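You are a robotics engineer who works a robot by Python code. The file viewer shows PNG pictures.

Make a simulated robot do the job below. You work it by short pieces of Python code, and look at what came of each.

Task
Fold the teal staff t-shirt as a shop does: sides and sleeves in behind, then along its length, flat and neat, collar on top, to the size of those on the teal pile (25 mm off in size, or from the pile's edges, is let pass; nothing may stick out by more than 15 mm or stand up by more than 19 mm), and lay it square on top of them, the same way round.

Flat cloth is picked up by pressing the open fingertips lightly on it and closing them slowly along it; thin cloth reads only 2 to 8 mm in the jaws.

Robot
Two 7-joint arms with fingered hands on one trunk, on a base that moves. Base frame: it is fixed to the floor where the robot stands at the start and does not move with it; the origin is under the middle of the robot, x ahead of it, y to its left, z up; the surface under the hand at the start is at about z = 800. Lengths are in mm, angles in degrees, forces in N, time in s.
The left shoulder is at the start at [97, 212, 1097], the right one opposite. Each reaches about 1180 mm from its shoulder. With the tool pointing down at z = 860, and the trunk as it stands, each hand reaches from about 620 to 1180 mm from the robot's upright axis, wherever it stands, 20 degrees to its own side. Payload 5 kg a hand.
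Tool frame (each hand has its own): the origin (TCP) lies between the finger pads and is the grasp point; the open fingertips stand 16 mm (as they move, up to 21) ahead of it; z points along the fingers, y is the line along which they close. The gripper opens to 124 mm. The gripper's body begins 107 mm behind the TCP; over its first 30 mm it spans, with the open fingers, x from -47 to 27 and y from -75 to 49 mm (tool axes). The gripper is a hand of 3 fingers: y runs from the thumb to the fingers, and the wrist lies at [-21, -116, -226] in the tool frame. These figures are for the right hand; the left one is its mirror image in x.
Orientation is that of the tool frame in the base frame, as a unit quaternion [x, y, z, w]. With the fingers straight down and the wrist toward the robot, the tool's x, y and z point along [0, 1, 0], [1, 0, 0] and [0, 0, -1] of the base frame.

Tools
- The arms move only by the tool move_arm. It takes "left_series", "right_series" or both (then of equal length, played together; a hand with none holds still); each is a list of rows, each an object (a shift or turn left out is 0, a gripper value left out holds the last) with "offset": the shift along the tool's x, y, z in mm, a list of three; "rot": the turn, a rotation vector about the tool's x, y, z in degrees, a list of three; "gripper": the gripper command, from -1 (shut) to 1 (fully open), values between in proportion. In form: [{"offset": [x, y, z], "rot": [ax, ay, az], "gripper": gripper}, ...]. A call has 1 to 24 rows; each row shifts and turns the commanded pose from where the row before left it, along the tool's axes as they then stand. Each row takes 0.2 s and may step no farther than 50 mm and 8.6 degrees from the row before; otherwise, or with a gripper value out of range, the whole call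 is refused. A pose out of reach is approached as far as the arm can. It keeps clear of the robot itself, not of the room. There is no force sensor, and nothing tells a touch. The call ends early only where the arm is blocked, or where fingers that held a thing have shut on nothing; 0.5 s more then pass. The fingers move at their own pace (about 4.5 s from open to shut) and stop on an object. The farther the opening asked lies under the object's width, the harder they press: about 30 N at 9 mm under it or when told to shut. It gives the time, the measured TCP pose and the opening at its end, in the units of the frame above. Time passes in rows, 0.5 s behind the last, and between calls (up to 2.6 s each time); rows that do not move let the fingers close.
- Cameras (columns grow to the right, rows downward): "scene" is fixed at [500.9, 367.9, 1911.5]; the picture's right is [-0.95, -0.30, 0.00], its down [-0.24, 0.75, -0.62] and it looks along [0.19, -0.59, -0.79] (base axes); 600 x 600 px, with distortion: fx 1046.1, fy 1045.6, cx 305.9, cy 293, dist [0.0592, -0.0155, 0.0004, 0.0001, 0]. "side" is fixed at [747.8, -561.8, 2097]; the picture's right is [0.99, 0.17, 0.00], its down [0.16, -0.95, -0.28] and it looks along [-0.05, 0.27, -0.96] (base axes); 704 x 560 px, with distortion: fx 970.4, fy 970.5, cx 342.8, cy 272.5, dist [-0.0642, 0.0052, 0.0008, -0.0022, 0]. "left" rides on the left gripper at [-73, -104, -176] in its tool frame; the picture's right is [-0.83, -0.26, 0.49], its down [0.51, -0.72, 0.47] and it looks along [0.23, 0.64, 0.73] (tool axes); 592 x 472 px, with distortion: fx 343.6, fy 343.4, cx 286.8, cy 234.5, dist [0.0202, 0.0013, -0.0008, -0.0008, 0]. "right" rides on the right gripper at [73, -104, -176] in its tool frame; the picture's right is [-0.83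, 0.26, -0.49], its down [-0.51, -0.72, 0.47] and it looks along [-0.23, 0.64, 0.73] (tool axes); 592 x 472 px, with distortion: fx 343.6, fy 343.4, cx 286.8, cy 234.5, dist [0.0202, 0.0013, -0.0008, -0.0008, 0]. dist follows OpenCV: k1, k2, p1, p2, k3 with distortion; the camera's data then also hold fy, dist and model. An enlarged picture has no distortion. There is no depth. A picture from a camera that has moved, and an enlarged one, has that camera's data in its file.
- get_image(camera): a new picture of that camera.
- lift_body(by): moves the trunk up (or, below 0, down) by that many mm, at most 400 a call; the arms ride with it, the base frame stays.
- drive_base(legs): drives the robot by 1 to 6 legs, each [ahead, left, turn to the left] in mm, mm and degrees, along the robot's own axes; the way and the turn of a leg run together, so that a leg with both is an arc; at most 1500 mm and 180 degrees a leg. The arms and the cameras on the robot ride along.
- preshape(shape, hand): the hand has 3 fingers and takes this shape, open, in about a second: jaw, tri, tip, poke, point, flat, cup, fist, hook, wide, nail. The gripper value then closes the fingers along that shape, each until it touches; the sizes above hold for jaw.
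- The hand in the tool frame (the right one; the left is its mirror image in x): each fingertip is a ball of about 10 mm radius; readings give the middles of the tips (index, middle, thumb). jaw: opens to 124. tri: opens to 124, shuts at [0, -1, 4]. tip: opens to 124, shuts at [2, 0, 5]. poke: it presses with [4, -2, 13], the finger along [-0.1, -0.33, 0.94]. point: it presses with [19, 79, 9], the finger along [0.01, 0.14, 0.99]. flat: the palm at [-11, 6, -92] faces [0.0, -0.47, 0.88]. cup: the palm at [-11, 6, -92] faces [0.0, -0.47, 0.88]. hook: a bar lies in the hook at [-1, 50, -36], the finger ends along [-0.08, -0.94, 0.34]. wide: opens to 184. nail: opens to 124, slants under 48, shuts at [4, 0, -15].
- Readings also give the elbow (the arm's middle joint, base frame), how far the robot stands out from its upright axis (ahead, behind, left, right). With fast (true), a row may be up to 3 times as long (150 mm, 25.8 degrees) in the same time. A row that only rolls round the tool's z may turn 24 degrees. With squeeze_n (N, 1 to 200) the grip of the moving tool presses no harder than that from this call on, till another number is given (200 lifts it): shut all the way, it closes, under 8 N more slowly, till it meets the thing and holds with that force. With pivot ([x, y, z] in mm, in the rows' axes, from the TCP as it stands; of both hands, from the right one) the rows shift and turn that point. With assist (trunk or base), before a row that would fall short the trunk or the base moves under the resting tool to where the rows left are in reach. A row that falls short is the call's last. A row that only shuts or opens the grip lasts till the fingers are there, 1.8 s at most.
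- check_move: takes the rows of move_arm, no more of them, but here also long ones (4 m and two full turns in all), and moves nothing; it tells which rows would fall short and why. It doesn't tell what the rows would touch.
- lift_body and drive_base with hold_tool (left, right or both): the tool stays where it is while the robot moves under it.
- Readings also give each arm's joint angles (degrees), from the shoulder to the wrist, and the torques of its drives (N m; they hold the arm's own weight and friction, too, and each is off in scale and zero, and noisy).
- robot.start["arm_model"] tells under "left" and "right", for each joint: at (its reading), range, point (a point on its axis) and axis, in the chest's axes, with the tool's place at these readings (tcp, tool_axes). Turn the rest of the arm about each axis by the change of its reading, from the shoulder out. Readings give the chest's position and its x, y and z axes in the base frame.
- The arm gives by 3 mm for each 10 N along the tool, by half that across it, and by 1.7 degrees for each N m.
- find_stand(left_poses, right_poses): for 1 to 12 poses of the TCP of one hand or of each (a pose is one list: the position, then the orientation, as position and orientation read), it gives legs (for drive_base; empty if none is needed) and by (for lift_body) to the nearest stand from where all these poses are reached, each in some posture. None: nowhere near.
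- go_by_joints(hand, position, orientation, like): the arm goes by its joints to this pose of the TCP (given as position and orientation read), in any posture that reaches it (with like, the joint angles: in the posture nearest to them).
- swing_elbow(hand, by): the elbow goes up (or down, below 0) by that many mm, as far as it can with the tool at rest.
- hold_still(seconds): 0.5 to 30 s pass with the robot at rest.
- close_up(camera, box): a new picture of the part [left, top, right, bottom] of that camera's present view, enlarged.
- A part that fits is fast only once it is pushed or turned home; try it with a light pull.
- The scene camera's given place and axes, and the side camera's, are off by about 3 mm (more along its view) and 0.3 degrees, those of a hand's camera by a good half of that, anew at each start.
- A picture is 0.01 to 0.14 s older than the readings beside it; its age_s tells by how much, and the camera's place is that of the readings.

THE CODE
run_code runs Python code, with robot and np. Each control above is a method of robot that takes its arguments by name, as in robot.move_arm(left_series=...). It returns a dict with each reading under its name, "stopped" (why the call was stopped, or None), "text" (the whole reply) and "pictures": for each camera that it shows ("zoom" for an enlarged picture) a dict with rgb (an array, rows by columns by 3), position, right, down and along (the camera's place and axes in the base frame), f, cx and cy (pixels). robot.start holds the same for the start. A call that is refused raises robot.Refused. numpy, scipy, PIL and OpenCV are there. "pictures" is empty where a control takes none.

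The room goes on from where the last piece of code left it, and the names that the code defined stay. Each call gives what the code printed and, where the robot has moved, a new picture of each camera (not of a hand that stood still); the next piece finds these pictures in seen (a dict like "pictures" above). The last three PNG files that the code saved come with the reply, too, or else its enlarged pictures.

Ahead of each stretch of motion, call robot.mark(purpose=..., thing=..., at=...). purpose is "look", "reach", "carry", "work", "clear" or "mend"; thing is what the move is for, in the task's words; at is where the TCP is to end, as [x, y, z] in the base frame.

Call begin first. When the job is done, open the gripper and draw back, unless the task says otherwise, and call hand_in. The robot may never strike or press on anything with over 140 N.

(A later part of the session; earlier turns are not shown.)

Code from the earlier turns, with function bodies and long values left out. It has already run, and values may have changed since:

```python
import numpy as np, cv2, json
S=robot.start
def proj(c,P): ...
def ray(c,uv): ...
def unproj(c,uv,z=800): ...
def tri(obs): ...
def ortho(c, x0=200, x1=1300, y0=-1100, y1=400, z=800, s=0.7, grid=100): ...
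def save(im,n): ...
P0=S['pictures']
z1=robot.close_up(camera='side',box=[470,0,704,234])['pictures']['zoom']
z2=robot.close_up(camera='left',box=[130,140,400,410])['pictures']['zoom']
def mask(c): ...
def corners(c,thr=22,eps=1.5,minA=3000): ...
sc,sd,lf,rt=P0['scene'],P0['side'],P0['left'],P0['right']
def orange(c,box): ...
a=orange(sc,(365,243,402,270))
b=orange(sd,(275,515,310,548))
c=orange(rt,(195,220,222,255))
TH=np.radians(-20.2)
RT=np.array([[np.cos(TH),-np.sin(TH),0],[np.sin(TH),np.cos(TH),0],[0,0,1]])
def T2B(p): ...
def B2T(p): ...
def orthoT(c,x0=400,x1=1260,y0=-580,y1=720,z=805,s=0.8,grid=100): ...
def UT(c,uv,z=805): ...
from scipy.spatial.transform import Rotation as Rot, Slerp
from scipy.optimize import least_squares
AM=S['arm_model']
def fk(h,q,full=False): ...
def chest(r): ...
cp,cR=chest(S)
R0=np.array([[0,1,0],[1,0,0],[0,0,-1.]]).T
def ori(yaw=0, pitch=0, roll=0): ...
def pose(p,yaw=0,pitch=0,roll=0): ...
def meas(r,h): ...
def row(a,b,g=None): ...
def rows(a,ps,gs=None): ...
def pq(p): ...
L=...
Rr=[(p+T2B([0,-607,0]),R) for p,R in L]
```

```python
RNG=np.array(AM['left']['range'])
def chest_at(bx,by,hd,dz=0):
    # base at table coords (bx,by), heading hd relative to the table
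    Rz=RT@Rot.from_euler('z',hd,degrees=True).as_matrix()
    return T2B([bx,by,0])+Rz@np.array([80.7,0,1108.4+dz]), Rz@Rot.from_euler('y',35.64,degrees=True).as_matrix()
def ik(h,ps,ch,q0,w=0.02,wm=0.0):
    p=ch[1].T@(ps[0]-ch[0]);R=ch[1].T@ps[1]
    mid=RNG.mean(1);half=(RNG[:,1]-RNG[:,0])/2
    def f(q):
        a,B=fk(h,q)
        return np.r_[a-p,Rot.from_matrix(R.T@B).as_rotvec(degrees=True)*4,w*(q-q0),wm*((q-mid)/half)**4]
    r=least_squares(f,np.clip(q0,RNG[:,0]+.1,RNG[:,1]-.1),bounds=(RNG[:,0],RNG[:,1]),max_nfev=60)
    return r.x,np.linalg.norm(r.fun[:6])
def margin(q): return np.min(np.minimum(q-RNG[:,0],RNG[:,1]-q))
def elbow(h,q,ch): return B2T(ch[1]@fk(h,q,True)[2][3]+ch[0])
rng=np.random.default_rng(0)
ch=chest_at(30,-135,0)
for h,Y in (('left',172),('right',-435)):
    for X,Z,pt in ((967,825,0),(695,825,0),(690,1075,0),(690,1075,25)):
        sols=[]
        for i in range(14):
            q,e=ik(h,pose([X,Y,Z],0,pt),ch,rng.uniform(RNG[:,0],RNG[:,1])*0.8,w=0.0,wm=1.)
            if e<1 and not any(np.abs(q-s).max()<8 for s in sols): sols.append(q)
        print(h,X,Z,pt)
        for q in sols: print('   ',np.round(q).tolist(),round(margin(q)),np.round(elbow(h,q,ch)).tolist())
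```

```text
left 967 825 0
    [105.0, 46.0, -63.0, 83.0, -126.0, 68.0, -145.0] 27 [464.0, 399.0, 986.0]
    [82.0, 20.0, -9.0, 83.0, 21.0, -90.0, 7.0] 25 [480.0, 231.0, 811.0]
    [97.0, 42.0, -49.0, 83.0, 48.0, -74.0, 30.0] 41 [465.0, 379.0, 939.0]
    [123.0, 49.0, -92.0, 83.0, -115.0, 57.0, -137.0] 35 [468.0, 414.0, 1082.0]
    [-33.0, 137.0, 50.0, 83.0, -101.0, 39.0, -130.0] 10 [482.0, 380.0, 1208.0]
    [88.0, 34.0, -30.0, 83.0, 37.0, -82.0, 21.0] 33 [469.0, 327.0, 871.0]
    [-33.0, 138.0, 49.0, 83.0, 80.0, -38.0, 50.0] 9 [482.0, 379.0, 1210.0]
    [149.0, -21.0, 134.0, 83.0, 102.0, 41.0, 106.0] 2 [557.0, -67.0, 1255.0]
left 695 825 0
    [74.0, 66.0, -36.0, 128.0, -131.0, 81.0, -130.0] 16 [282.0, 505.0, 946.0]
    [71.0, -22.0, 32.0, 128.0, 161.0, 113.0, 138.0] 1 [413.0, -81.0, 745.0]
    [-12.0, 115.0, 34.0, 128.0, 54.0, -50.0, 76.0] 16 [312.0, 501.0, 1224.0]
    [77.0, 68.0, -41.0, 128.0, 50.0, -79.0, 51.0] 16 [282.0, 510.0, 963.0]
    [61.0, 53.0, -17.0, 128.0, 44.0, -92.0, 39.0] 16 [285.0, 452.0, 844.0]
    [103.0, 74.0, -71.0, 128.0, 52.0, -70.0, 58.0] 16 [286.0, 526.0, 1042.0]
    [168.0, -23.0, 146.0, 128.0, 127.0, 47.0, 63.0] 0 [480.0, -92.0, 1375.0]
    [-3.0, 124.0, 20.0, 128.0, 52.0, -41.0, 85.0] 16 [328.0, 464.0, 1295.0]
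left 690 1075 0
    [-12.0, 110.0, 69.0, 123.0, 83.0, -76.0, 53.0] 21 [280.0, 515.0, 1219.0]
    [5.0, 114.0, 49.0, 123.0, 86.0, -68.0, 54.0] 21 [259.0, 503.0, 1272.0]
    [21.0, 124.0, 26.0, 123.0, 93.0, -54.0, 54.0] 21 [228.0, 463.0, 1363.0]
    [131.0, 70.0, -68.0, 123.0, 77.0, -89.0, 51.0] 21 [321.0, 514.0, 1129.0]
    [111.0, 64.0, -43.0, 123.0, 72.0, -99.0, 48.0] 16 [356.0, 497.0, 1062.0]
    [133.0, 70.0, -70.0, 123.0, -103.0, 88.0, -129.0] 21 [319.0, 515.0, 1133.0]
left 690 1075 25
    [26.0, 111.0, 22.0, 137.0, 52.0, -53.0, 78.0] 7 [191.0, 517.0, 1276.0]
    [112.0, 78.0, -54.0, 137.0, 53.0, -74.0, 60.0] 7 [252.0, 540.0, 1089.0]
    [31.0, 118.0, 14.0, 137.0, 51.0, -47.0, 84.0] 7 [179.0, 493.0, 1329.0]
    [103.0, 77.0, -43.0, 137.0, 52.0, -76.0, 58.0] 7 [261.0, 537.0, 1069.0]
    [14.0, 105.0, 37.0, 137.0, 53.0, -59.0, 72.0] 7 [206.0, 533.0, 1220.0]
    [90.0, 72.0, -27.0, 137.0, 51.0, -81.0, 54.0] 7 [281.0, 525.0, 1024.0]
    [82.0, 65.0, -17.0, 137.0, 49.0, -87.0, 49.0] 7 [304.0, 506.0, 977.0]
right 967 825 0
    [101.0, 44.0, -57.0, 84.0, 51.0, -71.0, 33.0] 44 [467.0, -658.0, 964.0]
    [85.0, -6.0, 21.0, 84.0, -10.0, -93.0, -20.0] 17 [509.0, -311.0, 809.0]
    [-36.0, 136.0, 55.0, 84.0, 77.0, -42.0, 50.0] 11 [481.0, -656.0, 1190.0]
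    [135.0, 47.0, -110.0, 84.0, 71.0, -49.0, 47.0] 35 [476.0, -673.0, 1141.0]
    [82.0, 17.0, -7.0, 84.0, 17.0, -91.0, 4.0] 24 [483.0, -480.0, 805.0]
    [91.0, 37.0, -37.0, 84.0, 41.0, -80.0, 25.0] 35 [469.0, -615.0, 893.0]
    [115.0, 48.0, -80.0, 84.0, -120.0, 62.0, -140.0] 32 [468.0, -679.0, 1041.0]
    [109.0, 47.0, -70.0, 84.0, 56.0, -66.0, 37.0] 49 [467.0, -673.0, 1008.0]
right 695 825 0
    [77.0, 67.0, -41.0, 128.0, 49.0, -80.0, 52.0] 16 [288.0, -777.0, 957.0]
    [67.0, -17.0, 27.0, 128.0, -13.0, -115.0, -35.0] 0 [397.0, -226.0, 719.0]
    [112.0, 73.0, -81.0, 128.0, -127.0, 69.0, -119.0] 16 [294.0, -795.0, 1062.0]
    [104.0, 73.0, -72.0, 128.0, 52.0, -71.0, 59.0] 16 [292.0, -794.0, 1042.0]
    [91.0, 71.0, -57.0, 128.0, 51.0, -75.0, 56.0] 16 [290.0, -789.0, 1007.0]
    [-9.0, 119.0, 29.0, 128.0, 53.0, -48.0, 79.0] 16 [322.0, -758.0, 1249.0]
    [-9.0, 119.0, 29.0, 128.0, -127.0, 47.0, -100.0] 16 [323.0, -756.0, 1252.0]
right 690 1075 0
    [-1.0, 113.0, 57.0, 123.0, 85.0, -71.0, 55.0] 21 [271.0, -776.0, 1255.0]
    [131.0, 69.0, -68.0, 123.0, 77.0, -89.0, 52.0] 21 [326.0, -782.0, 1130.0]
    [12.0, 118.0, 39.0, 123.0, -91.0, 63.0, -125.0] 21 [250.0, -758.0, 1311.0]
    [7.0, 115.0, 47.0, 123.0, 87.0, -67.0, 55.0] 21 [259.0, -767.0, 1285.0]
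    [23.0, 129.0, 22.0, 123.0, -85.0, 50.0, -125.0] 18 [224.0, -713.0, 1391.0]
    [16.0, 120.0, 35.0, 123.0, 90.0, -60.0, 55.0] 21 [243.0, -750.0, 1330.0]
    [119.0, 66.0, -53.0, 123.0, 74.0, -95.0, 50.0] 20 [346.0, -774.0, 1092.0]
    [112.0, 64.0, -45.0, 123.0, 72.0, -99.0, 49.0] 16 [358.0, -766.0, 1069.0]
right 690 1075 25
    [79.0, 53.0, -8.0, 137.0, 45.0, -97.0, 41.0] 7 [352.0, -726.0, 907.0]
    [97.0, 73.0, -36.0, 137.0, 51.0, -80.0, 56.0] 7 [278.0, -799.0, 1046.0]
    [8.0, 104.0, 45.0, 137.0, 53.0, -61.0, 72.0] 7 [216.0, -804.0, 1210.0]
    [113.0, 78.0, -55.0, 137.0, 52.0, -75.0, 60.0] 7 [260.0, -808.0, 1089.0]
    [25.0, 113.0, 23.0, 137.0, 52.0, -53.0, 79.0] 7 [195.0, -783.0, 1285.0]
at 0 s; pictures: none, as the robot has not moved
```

```python
def leg_to(r,bx,by,hd):
    x,y,h=r['robot x, y, heading']; t=T2B([bx,by,0])[:2]; h=np.radians(h)
    d=np.array([[np.cos(h),np.sin(h)],[-np.sin(h),np.cos(h)]])@(t-[x,y]); th=TH+np.radians(hd)-h
    if abs(th)<1e-4: return [float(d[0]),float(d[1]),0.]
    V=np.array([[np.sin(th),-(1-np.cos(th))],[1-np.cos(th),np.sin(th)]])/th
    v=np.linalg.solve(V,d); return [float(v[0]),float(v[1]),float(np.degrees(th))]
def st(r):
    global last
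    last=r
    print('t',r['time'],'stopped',r['stopped'],'base',np.round(B2T(r['robot x, y, heading'][:2]+[0])[:2]).tolist(),round(r['robot x, y, heading'][2]-np.degrees(TH),1),'chest z',r['chest position'][2])
    for h in ('left','right'):
        p,R=meas(r,h); e=Rot.from_matrix(RT.T@R@R0.T).as_euler('ZYX',degrees=True)
        print(' ',h,np.round(B2T(p),1).tolist(),'ypr',np.round(e,1).tolist(),'w',r[h+'_gripper_width'],'q',np.round(r[h+'_joint angles']).tolist())
        print('     tips',r[h+'_fingertips'],'tq',r[h+'_joint torques'])
lg=leg_to(S,0,-130,0);print(lg)
robot.mark(purpose='reach',thing='teal staff t-shirt, far side',at=T2B([967,-430,825]).tolist())
r=robot.drive_base(legs=[lg]);st(r);print(r['text'][:300])
```

```text
[-22.427710853171508, -129.6180043915578, -20.1]
t 1.9 stopped None base [1.0, -128.0] 0.1 chest z 1108.4
  left [856.7, -146.0, 1028.3] ypr [-0.1, -0.3, -0.1] w 123.7 q [120.0, 22.0, -63.0, 92.0, 51.0, -97.0, 57.0]
     tips [[-9.3, 70.9, 4.8], [15.6, 71.7, 5.0], [-0.3, -71.6, 1.6]] tq [42.7, 0.54, 19.6, -0.55, -0.4, 1.55, -0.58]
  right [519.9, -730.3, 1028.2] ypr [0.1, -0.1, 0.3] w 123.7 q [54.0, 140.0, -40.0, 118.0, -36.0, 26.0, 161.0]
     tips [[8.6, 71.2, 4.0], [-16.0, 72.1, 5.6], [0.2, -72.3, 1.8]] tq [9.9, 32.09, 6.62, -11.33, 0.21, -1.28, 0.5]
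time: 1.9
left_position: [753.6, -432.8, 1028.3]
left_orientation: [0.821, 0.572, 0.001, 0.003]
left_gripper_width: 123.7
left_shape: jaw
left_fingertips: [[-9.3, 70.9, 4.8], [15.6, 71.7, 5.0], [-0.3, -71.6, 1.6]]
left_joint angles: [119.9, 21.9, -62.6, 91.9, 50.7, -97.4, 57.4]
left_joint torques: [
at 2 s; pictures: scene, right, left, side
```

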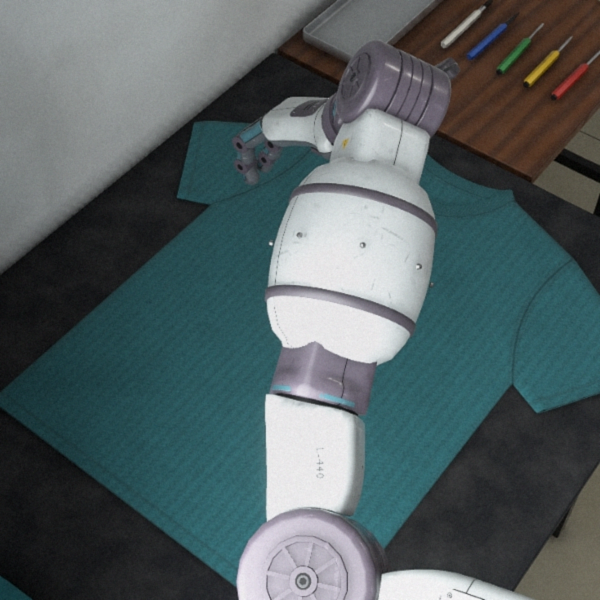

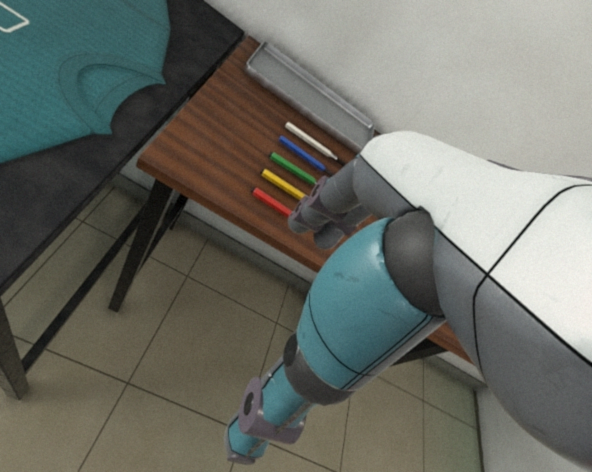

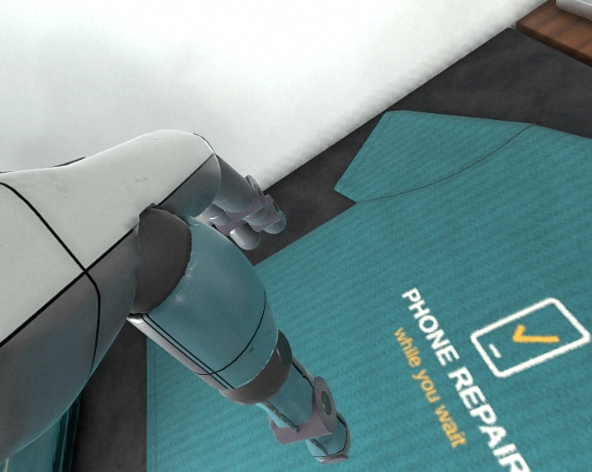

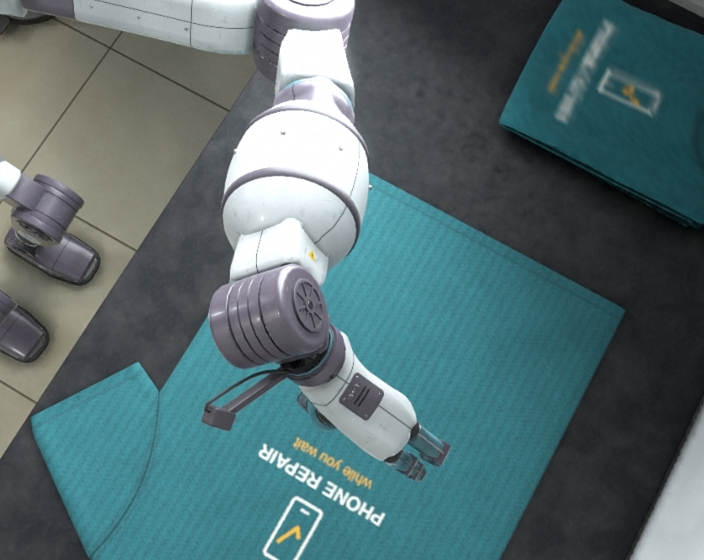

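```python
P1=dict(seen)
zp=robot.close_up(camera='side',box=[470,0,704,234])['pictures']['zoom']
tg=pose([945,-450,950])
robot.mark(purpose='reach',thing='teal staff t-shirt, far shoulder',at=tg[0].tolist())
r=robot.go_by_joints(hand='right',position=pq(tg)[:3],orientation=pq(tg)[3:],like=[115,48,-70,85,62,-75,40]);st(r)
```

```text
t 7.9 stopped None base [1.0, -129.0] 0.0 chest z 1109.3
  left [856.0, -148.6, 1028.4] ypr [-0.1, -0.3, -0.1] w 123.7 q [120.0, 22.0, -63.0, 92.0, 51.0, -97.0, 57.0]
     tips [[-9.3, 70.9, 4.8], [15.6, 71.7, 5.0], [-0.3, -71.6, 1.6]] tq [42.74, 1.31, 19.09, -0.31, -0.33, 1.24, -0.43]
  right [944.9, -450.4, 950.5] ypr [-0.0, -0.3, -0.1] w 123.7 q [120.0, 48.0, -72.0, 81.0, 64.0, -72.0, 33.0]
     tips [[8.6, 71.2, 4.0], [-16.0, 72.1, 5.6], [0.2, -72.3, 1.8]] tq [49.97, 2.17, 12.07, 3.39, -0.7, 0.82, 0.28]
at 8 s; pictures: scene, right, side, 010_zoom.png
```

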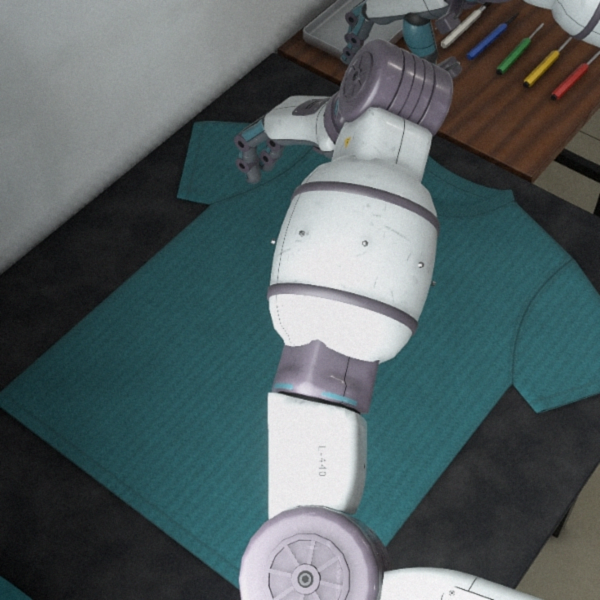

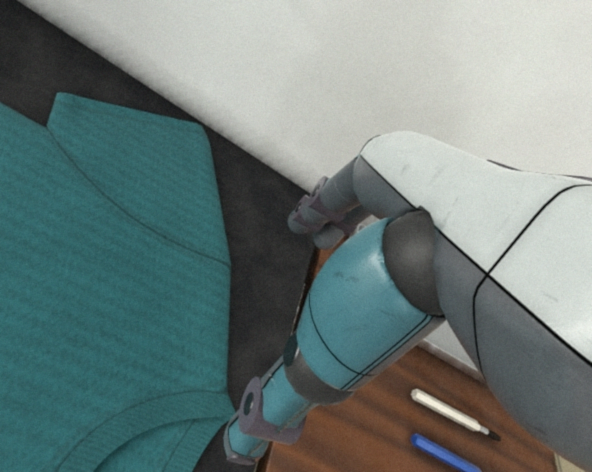

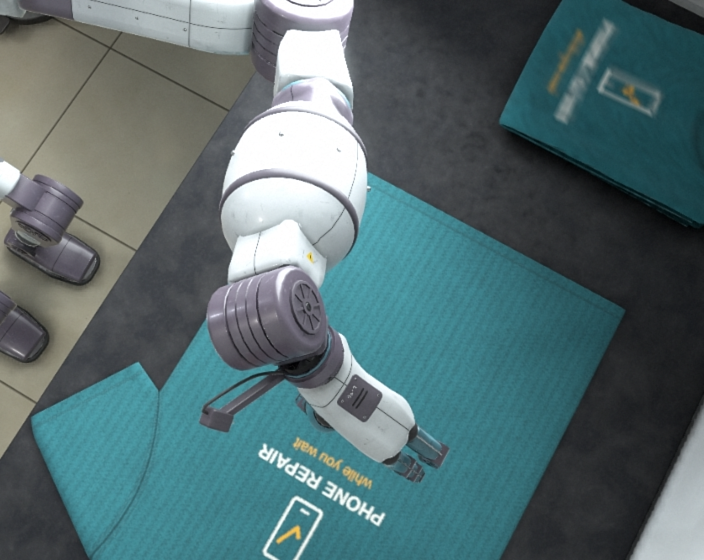

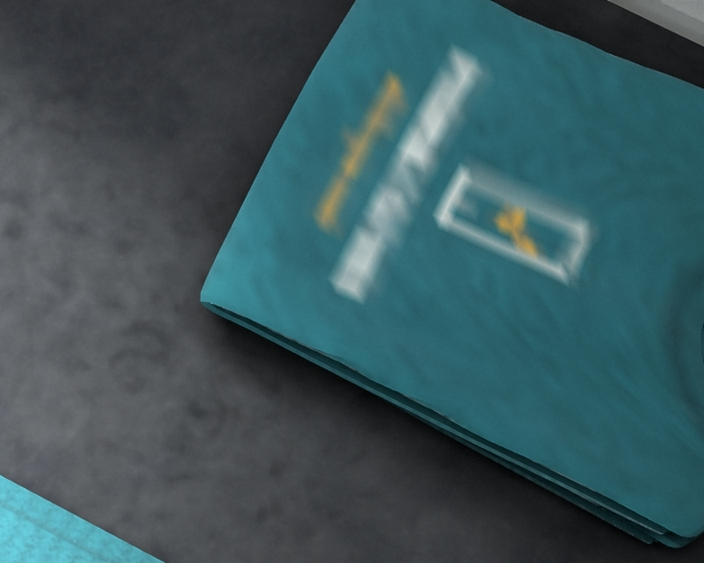

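```python
P2=dict(seen)
CMD={h:meas(last,h) for h in ('left','right')}
def G(w): return -1+2*w/124.
def lerp(a,b,t):
    return (a[0]+(b[0]-a[0])*t, a[1]@Rot.from_rotvec(Rot.from_matrix(a[1].T@b[1]).as_rotvec()*t).as_matrix())
def ease(n):
    t=np.arange(1,n+1)/n; return 0.5*t+0.5*(0.5-0.5*np.cos(np.pi*t))
def line(a,b,n,e=True): return [lerp(a,b,t) for t in (ease(n) if e else np.arange(1,n+1)/n)]
def bez(a,ctrl,b,n,e=True):
    # ctrl: list of table-frame points
    pts=[a[0]]+[T2B(c) for c in ctrl]+[b[0]]
    from math import comb
    m=len(pts)-1; tt=np.linspace(0,1,400)
    C=sum(comb(m,i)*((1-tt)**(m-i)*tt**i)[:,None]*pts[i] for i in range(m+1))
    s=np.r_[0,np.cumsum(np.linalg.norm(np.diff(C,axis=0),axis=1))]; s/=s[-1]
    return [(np.array([np.interp(t,s,C[:,k]) for k in range(3)]),lerp(a,b,t)[1]) for t in (ease(n) if e else np.arange(1,n+1)/n)]
def series(L,R,gl=None,gr=None):
    kw={}
    for h,P,g in (('left',L,gl),('right',R,gr)):
        if P is None: continue
        if g is not None and np.isscalar(g): g=[g]*len(P)
        kw[h+'_series']=rows(CMD[h],P,None if g is None else [None if x is None else G(x) for x in g])
    return kw
def chk(L,R): 
    t=robot.check_move(**series(L,R))['text']; print(t); return t
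def go(L,R,gl=None,gr=None,quiet=False,**k):
    global last
    r=robot.move_arm(**series(L,R,gl,gr),**k); last=r
    for h,P in (('left',L),('right',R)):
        if P is not None: CMD[h]=P[-1]
    if not quiet:
        st(r)
        print('  lag',{h:np.round(B2T(meas(r,h)[0]-CMD[h][0]),1).tolist() for h in CMD})
    return r
PIC=[]
L=bez(CMD['left'],[[950,130,980]],pose([967,171,845]),14)
R=bez(CMD['right'],[[965,-432,900]],pose([967,-430,845]),14)
chk(L,R)
robot.mark(purpose='reach',thing='teal staff t-shirt, far fold line',at=R[-1][0].tolist())
r=go(L,R,52,52)
```

```text
every row is in reach
left fingertips at the last pose, as now bent (base frame): [[1030.0, -205.0, 842.0], [1040.0, -182.0, 841.0], [899.0, -147.0, 844.0]]
right fingertips at the last pose, as now bent (base frame): [[829.0, -753.0, 840.0], [821.0, -777.0, 839.0], [691.0, -712.0, 843.0]]
t 11.9 stopped None base [1.0, -129.0] 0.0 chest z 1109.0
  left [966.9, 172.6, 845.8] ypr [-0.2, 0.0, 0.0] w 51.5 q [106.0, 42.0, -60.0, 78.0, 54.0, -70.0, 31.0]
     tips [[-8.8, 34.8, 5.4], [14.8, 36.4, 5.1], [-0.1, -37.0, 4.2]] tq [41.67, 7.74, 18.48, 1.02, -0.14, 1.82, -0.31]
  right [966.9, -429.8, 844.8] ypr [-0.2, 0.5, 0.1] w 52.4 q [114.0, 44.0, -74.0, 77.0, 60.0, -65.0, 35.0]
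     tips [[8.1, 35.5, 4.9], [-14.9, 36.0, 4.4], [-0.3, -37.2, 2.0]] tq [52.71, 3.72, 11.6, 3.67, -0.97, 0.9, 0.39]
  lag {'left': [-0.1, 1.6, 0.8], 'right': [-0.1, 0.2, -0.2]}
at 12 s; pictures: scene, right, left, side
```

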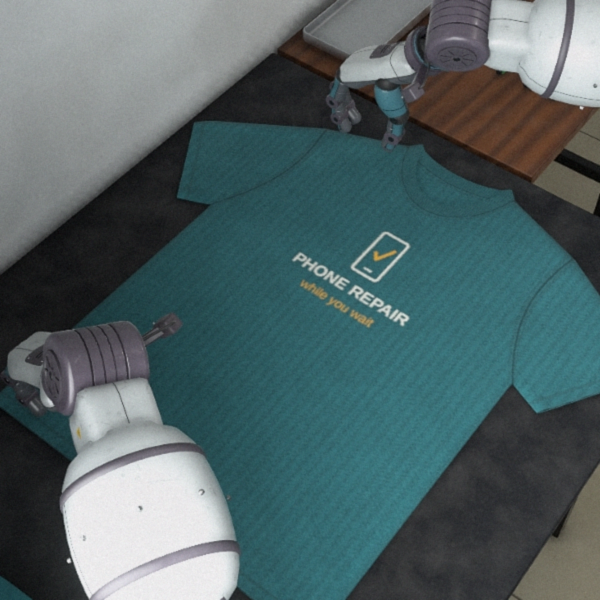

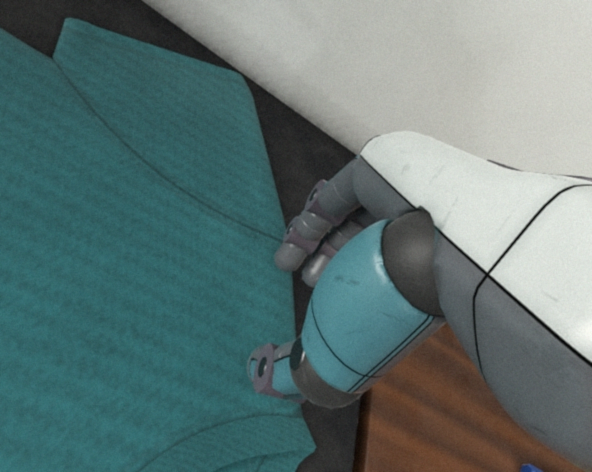

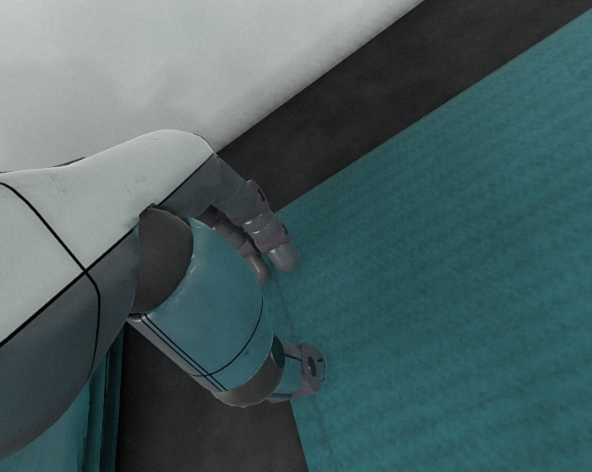

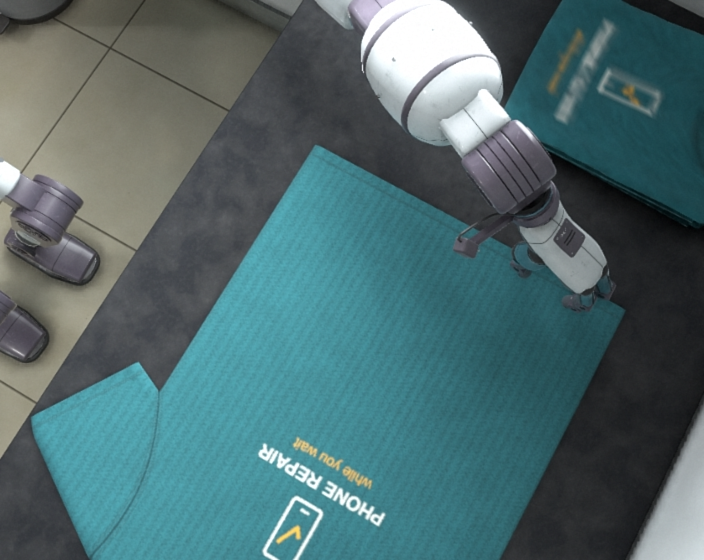

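```python
P3=dict(seen)
def edgepts(c,p0,p1,n=20,w=6):
    m=mask(c).astype(np.float32); p0=np.array(p0,float);p1=np.array(p1,float)
    d=(p1-p0)/np.linalg.norm(p1-p0); nn=np.array([-d[1],d[0]]); out=[]
    t=np.linspace(-w,w,8*w+1)
    for a in np.linspace(0,1,n):
        q=p0+(p1-p0)*a+t[:,None]*nn
        v=cv2.remap(m,q[:,0].astype(np.float32)[None],q[:,1].astype(np.float32)[None],cv2.INTER_LINEAR)[0]
        lo,hi=v[:6].mean(),v[-6:].mean(); f=np.clip((v-lo)/(hi-lo),0,1)
        out.append(p0+(p1-p0)*a+nn*(w-f.mean()*2*w))
    return np.array(out)
for z in (795,800,805,810):
    print(z)
    e=UT(P2['right'],edgepts(P2['right'],(229,250),(228,380)),z); f=UT(P3['right'],edgepts(P3['right'],(258,110),(281,220)),z)
    e2=UT(P2['right'],edgepts(P2['right'],(210,150),(228,240)),z)
    print('  shoulder',np.polyval(np.polyfit(e[:,0],e[:,1],1),[967,1003]).round(1),'sleeve top at 1120',np.polyval(np.polyfit(e2[:,0],e2[:,1],1),1120).round(1),np.polyval(np.polyfit(f[:,0],f[:,1],1),1120).round(1))
    print('  far edge R',UT(P2['right'],edgepts(P2['right'],(8,105),(42,123)),z)[:,0].mean().round(1),UT(P3['right'],edgepts(P3['right'],(8,32),(46,53)),z)[:,0].mean().round(1),UT(rt,edgepts(rt,(150,18),(260,130)),z)[:,0].mean().round(1))
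    print('  far edge L',UT(lf,edgepts(lf,(430,161),(580,115)),z)[:,0].mean().round(1),UT(P1['left'],edgepts(P1['left'],(262,262),(345,208)),z)[:,0].mean().round(1),UT(P3['left'],edgepts(P3['left'],(290,203),(570,22)),z)[:,0].mean().round(1))
    print('  hem L',UT(lf,edgepts(lf,(421,180),(482,455)),z)[:,1].mean().round(1),UT(P1['left'],edgepts(P1['left'],(147,350),(147,460)),z)[:,1].mean().round(1),UT(P3['left'],edgepts(P3['left'],(292,410),(307,464)),z)[:,1].mean().round(1))
```

```text
795
  shoulder [-464.8 -450.3] sleeve top at 1120 -388.1 -390.2
  far edge R 1084.4 1086.8 1088.5
  far edge L 1090.8 1091.4 1094.0
  hem L 204.0 218.8 210.3
800
  shoulder [-462.7 -448.2] sleeve top at 1120 -385.2 -385.9
  far edge R 1080.7 1081.9 1082.2
  far edge L 1086.4 1087.3 1088.9
  hem L 203.6 213.5 207.9
805
  shoulder [-460.6 -446.1] sleeve top at 1120 -382.3 -381.7
  far edge R 1077.1 1077.0 1075.8
  far edge L 1082.1 1083.1 1083.8
  hem L 203.3 208.1 205.4
810
  shoulder [-458.5 -444. ] sleeve top at 1120 -379.4 -377.4
  far edge R 1073.4 1072.1 1069.5
  far edge L 1077.7 1079.0 1078.7
  hem L 202.9 202.8 203.0
at 12 s; pictures: none, as the robot has not moved
```

```python
def jac(h,r):
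    q=np.array(r[h+'_joint angles']); c=chest(r); p,_=fk(h,q); J=[]
    for i in range(7):
        d=np.zeros(7);d[i]=0.01; J.append(c[1]@(fk(h,q+d)[0]-p)/np.radians(0.01)/1000)
    return np.array(J)
def fest(h,r,r0):
    dt=np.array(r[h+'_joint torques'])-np.array(r0[h+'_joint torques'])
    W=np.array([1,1,1,1.5,4,4,4.])
    return B2T(-np.linalg.lstsq(jac(h,r)*W[:,None],dt*W,rcond=None)[0])
def brief(r,r0):
    for h in ('left','right'):
        print('  ',h,'cmd z',round(CMD[h][0][2],1),'lag',np.round(B2T(meas(r,h)[0]-CMD[h][0]),1).tolist(),'F',np.round(fest(h,r,r0),1).tolist(),'w',r[h+'_gripper_width'],r[h+'_fingertips'])
r0=last
robot.mark(purpose='reach',thing='teal staff t-shirt, far fold line',at=T2B([967,-425,818]).tolist())
r=go(line(CMD['left'],pose([967,173,825]),3),line(CMD['right'],pose([967,-425,823]),3),quiet=True);brief(r,r0);r0=r
r=go([pose([967,173,822])],[pose([967,-425,820])],quiet=True);brief(r,r0)
r=go([pose([967,173,819.5])],[pose([967,-425,817.5])],quiet=True);brief(r,r0)
```

```text
left cmd z 825.0 lag [-0.2, 1.9, 0.8] F [0.1, 1.0, -0.1] w 51.5 [[-8.8, 34.8, 5.4], [14.8, 36.4, 5.1], [-0.1, -37.0, 4.2]]
   right cmd z 823.0 lag [0.1, 0.9, -0.8] F [1.4, 0.0, -0.6] w 52.4 [[8.1, 35.5, 4.9], [-14.9, 36.0, 4.4], [-0.3, -37.2, 2.0]]
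   left cmd z 822.0 lag [-0.4, 1.3, 0.7] F [3.1, -0.5, -1.7] w 51.5 [[-8.8, 34.8, 5.4], [14.8, 36.4, 5.1], [-0.1, -37.0, 4.2]]
   right cmd z 820.0 lag [0.0, 0.8, -0.8] F [-0.9, -0.1, -0.3] w 52.4 [[8.1, 35.5, 4.9], [-14.9, 36.0, 4.4], [-0.3, -37.2, 2.0]]
   left cmd z 819.5 lag [-0.6, 1.3, 2.1] F [-0.2, -0.5, 2.5] w 51.5 [[-8.8, 34.8, 5.4], [14.8, 36.4, 5.1], [-0.1, -37.0, 4.2]]
   right cmd z 817.5 lag [-0.3, 0.8, 0.3] F [-1.0, -1.3, 1.4] w 52.4 [[8.1, 35.5, 4.9], [-14.9, 36.0, 4.4], [-0.3, -37.2, 2.0]]
at 14 s; pictures: scene, right, left, side
```

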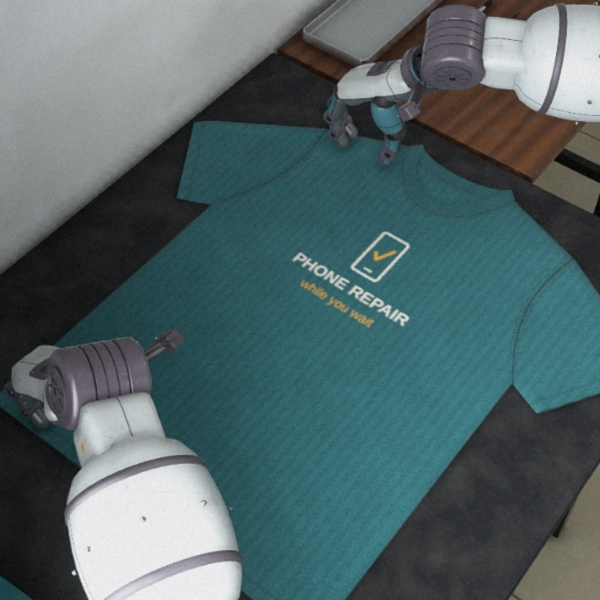

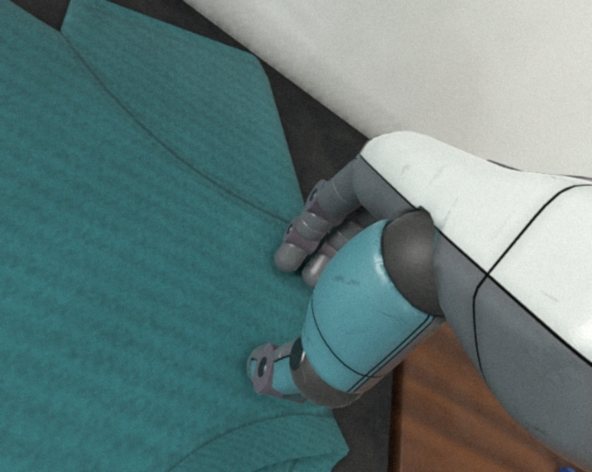

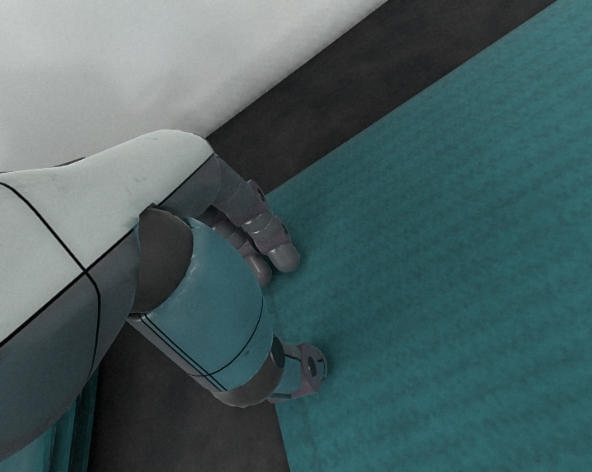

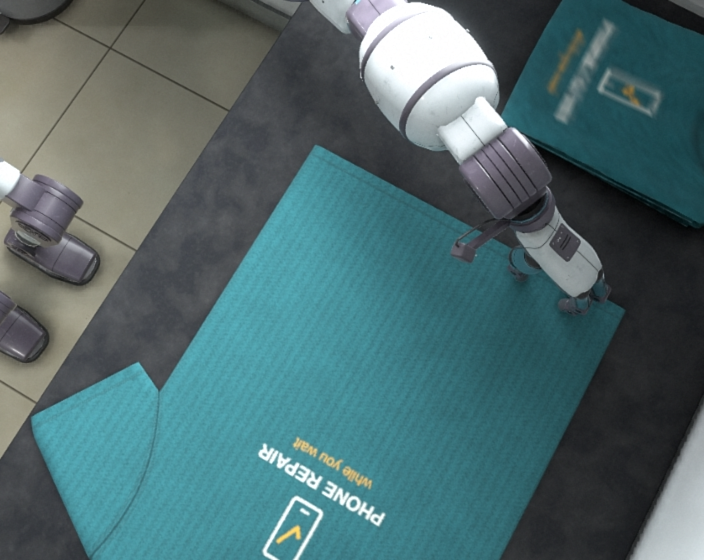

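```python
robot.mark(purpose='work',thing='teal staff t-shirt, pinch the far fold line',at=T2B([967,-425,816]).tolist())
pl=pose([967,173,818],0,-0.9);pr=pose([967,-425,815.3],0,-1.8)
r=go([pl],[pr],quiet=True);brief(r,r0)
ws=[47,42,37,32,27,22,17,12,7,2,0,0]
r=go([pl]*12,[pr]*12,ws,ws,quiet=True);brief(r,r0);st(r)
```

```text
left cmd z 818.0 lag [-0.5, 1.6, 3.5] F [2.5, -1.8, 4.8] w 52.0 [[-8.8, 34.8, 5.4], [14.8, 36.4, 5.1], [-0.1, -37.0, 4.2]]
   right cmd z 815.3 lag [-0.0, 0.4, 1.7] F [-0.3, 0.8, 3.9] w 52.7 [[8.1, 35.5, 4.9], [-15.0, 35.5, 3.4], [-0.3, -37.2, 2.0]]
   left cmd z 818.0 lag [-0.5, 1.0, 3.0] F [-0.7, -0.9, 5.2] w 3.9 [[-9.3, 12.1, 3.8], [15.5, 6.3, 1.3], [-0.6, -3.1, -0.3]]
   right cmd z 815.3 lag [-1.0, 1.1, 1.8] F [-0.0, 0.3, 2.7] w 4.6 [[9.2, 12.3, 4.7], [-15.0, 5.8, 1.7], [3.5, -4.0, 0.4]]
t 18.8 stopped None base [1.0, -129.0] 0.0 chest z 1109.1
  left [966.5, 174.0, 821.0] ypr [-0.2, 0.6, -0.0] w 3.9 q [104.0, 42.0, -60.0, 77.0, 53.0, -69.0, 30.0]
     tips [[-9.3, 12.1, 3.8], [15.5, 6.3, 1.3], [-0.6, -3.1, -0.3]] tq [36.97, 7.22, 16.32, 0.5, -0.13, 1.44, -0.66]
  right [966.0, -423.9, 817.1] ypr [0.0, 2.0, 0.4] w 4.6 q [112.0, 43.0, -74.0, 76.0, 60.0, -64.0, 35.0]
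     tips [[9.2, 12.3, 4.7], [-15.0, 5.8, 1.7], [3.5, -4.0, 0.4]] tq [50.17, 4.32, 10.71, 3.62, -0.77, 0.46, 0.26]
at 19 s; pictures: scene, right, left, side
```

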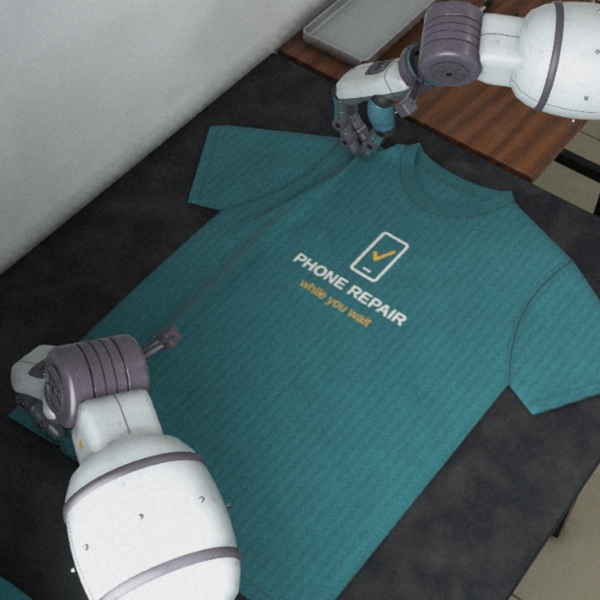

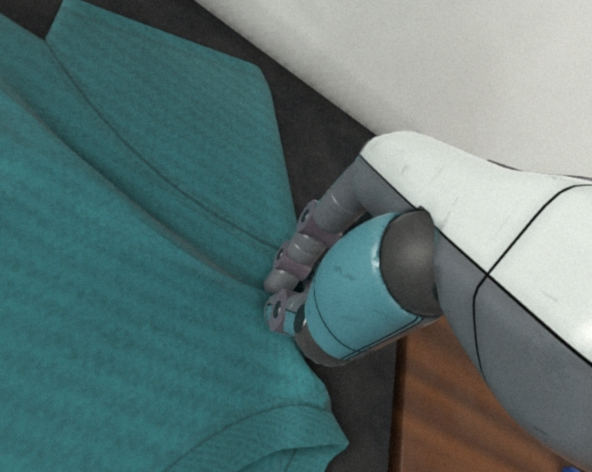

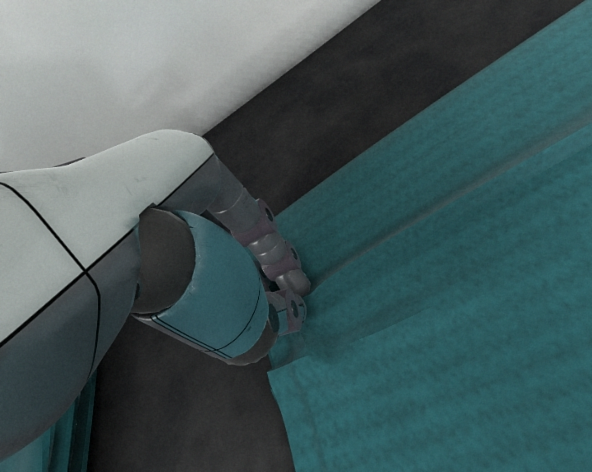

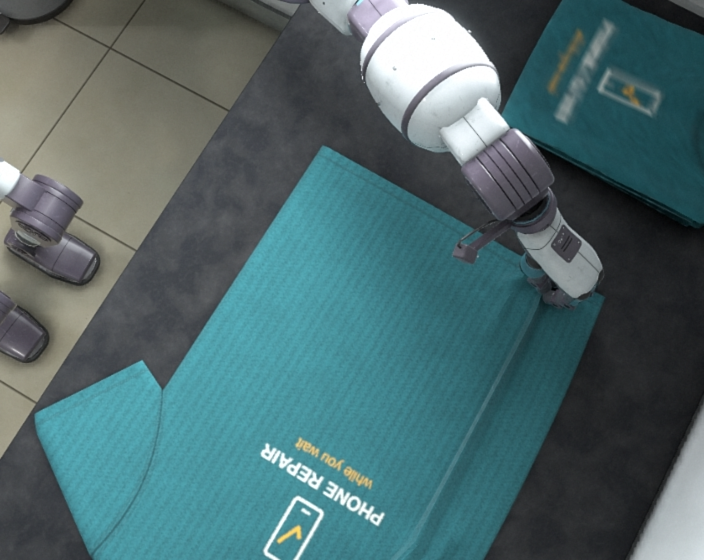

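```python
P4=dict(seen)
robot.close_up(camera='left',box=[220,230,400,400])
robot.close_up(camera='scene',box=[300,90,440,200])
robot.close_up(camera='side',box=[480,220,640,360]);
```

```text
at 20 s; pictures: 023_zoom.png, 024_zoom.png, 025_zoom.png
```

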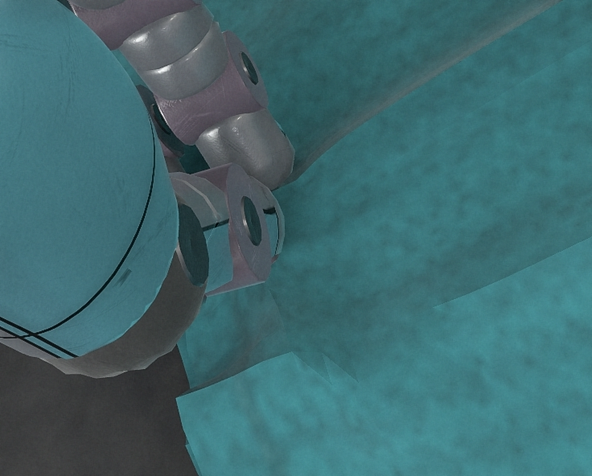

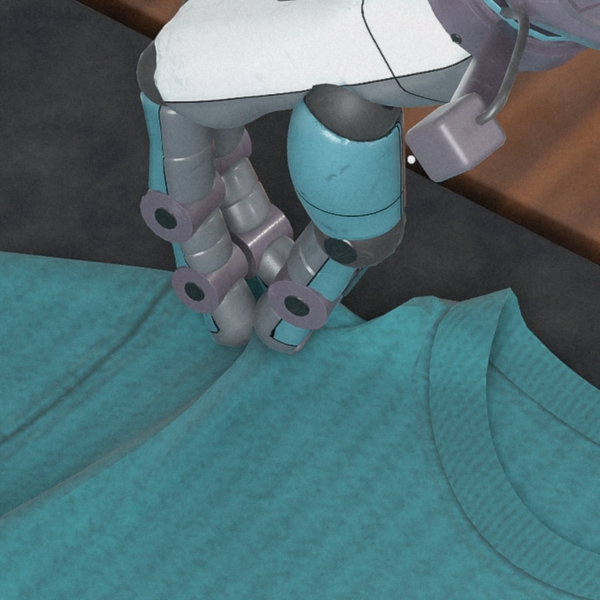

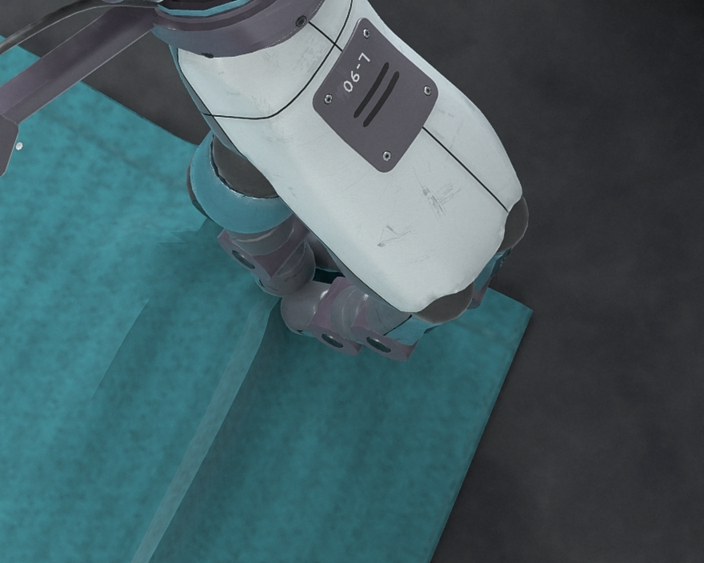

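```python
YL,YR=172,-425
L=bez(CMD['left'],[[925,YL,900],[790,YL,1020]],pose([700,YL,1070],0,5),16)
R=bez(CMD['right'],[[925,YR,897],[790,YR,1017]],pose([700,YR,1067],0,5),16)
chk(L,R)
robot.mark(purpose='work',thing='teal staff t-shirt, fold far side and sleeve behind',at=R[-1][0].tolist())
r=go(L,R)
```

```text
every row is in reach
left fingertips at the last pose, as now bent (base frame): [[725.0, -91.0, 1068.0], [729.0, -67.0, 1069.0], [714.0, -78.0, 1069.0]]
right fingertips at the last pose, as now bent (base frame): [[526.0, -637.0, 1064.0], [510.0, -658.0, 1066.0], [508.0, -638.0, 1067.0]]
t 23.6 stopped None base [1.0, -129.0] 0.0 chest z 1108.5
  left [699.4, 173.5, 1070.5] ypr [0.1, -5.0, -0.0] w 0.0 q [114.0, 65.0, -49.0, 121.0, 67.0, -92.0, 48.0]
     tips [[-8.1, 8.3, 3.4], [15.9, 8.4, 4.7], [2.0, -2.2, 0.6]] tq [26.37, 5.71, 18.91, -6.01, -0.57, 1.62, -0.6]
  right [700.6, -424.5, 1068.1] ypr [-0.1, -4.6, 0.2] w 0.0 q [126.0, 67.0, -65.0, 121.0, 70.0, -86.0, 52.0]
     tips [[10.9, 10.6, 5.1], [-14.8, 2.7, 2.3], [3.0, -2.3, 1.8]] tq [33.99, -0.28, 10.31, -2.8, -1.54, 0.65, 0.33]
  lag {'left': [-0.6, 1.5, 0.5], 'right': [0.6, 0.5, 1.1]}
at 24 s; pictures: scene, right, left, side
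```

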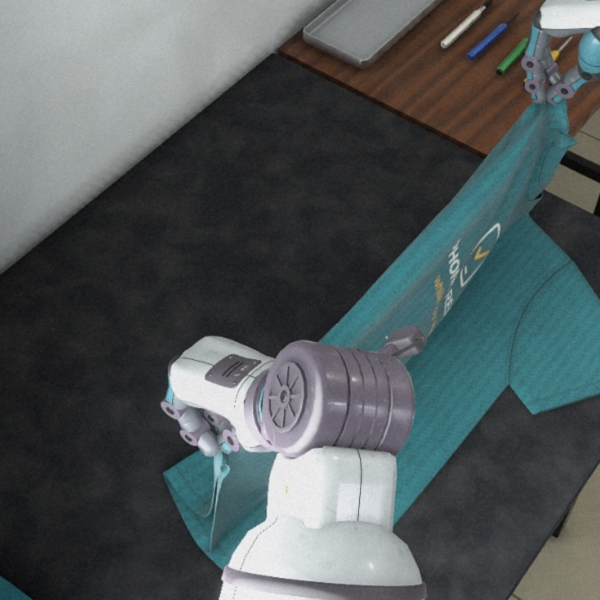

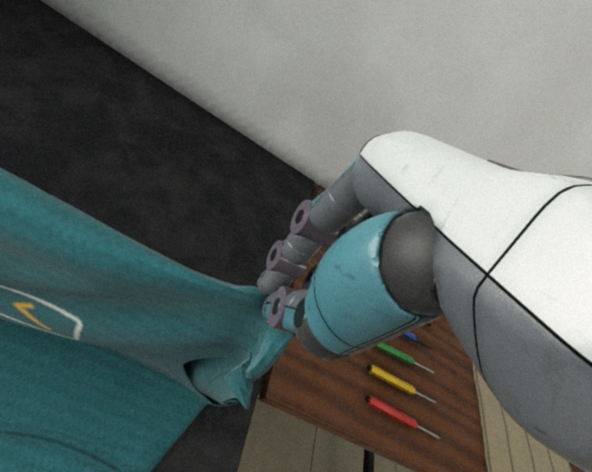

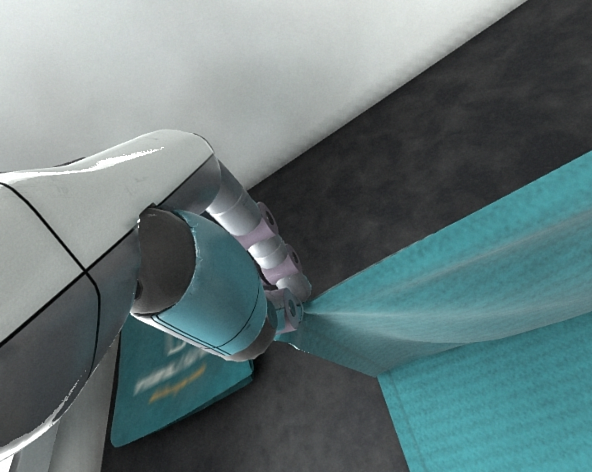

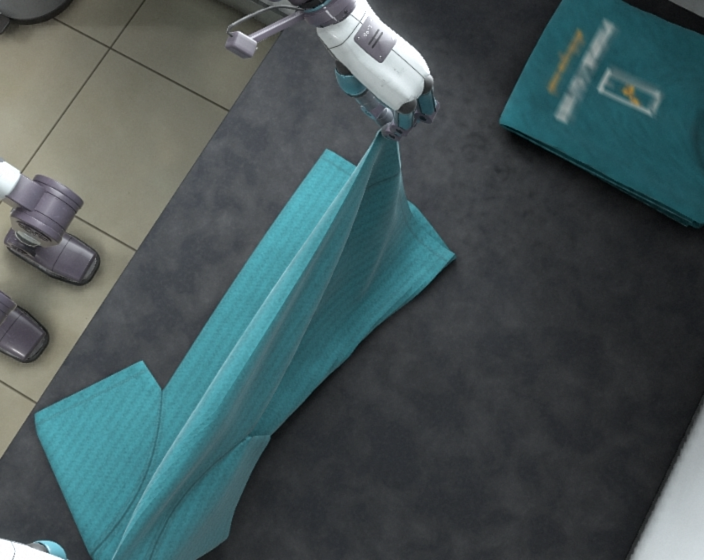

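```python
P5=dict(seen)
p,e=tri([(P5['scene'],(164,472)),(P5['side'],(455,258))]);print(B2T(p),e)
za=robot.close_up(camera='scene',box=[130,410,300,580])['pictures']['zoom']
zb=robot.close_up(camera='side',box=[290,90,500,300])['pictures']['zoom']
zc=robot.close_up(camera='side',box=[60,360,330,560])['pictures']['zoom']
```

```text
[838.02532321 149.20031313 809.72317051] [array([3. , 0.3]), array([ 2.5, -0.4])]
at 26 s; pictures: 029_zoom.png, 030_zoom.png, 031_zoom.png
```

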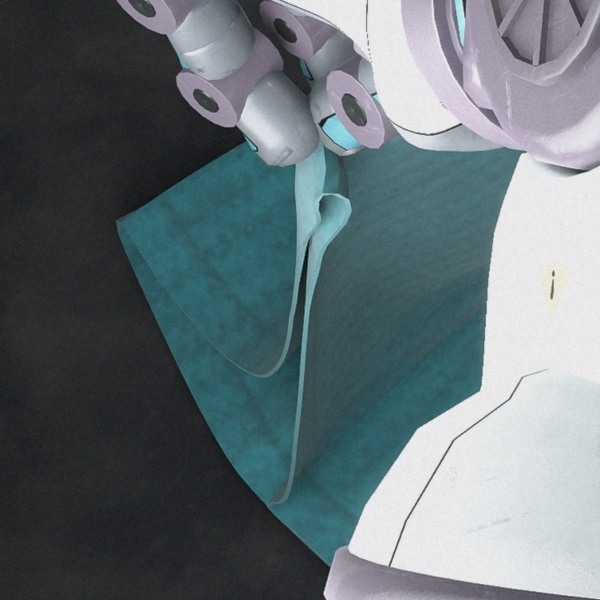

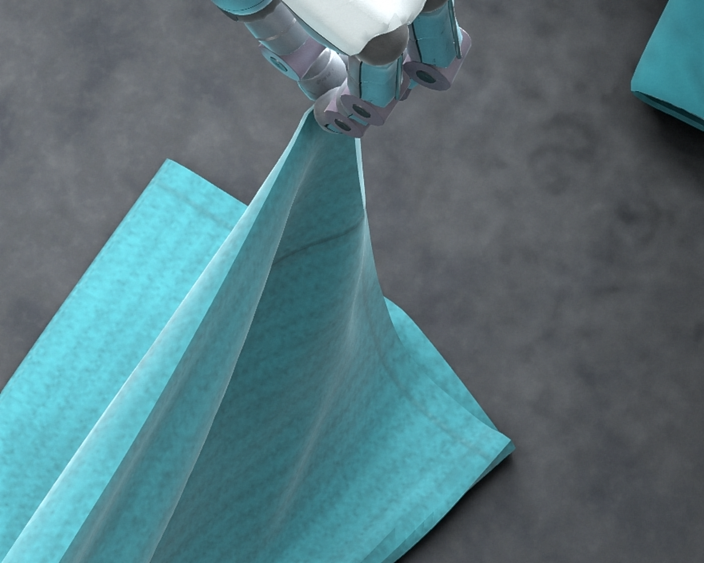

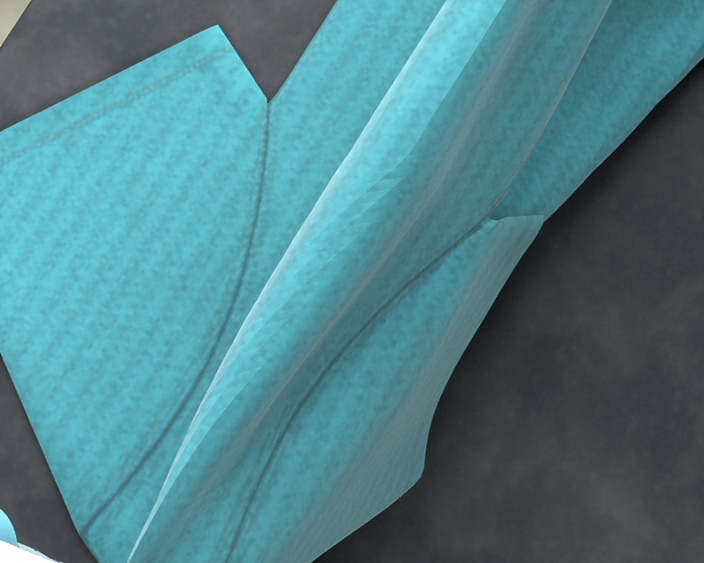

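```python
robot.close_up(camera='right',box=[150,250,350,430])
robot.close_up(camera='scene',box=[450,70,600,250])
robot.close_up(camera='left',box=[240,250,440,420]);
```

```text
at 26 s; pictures: 032_zoom.png, 033_zoom.png, 034_zoom.png
```

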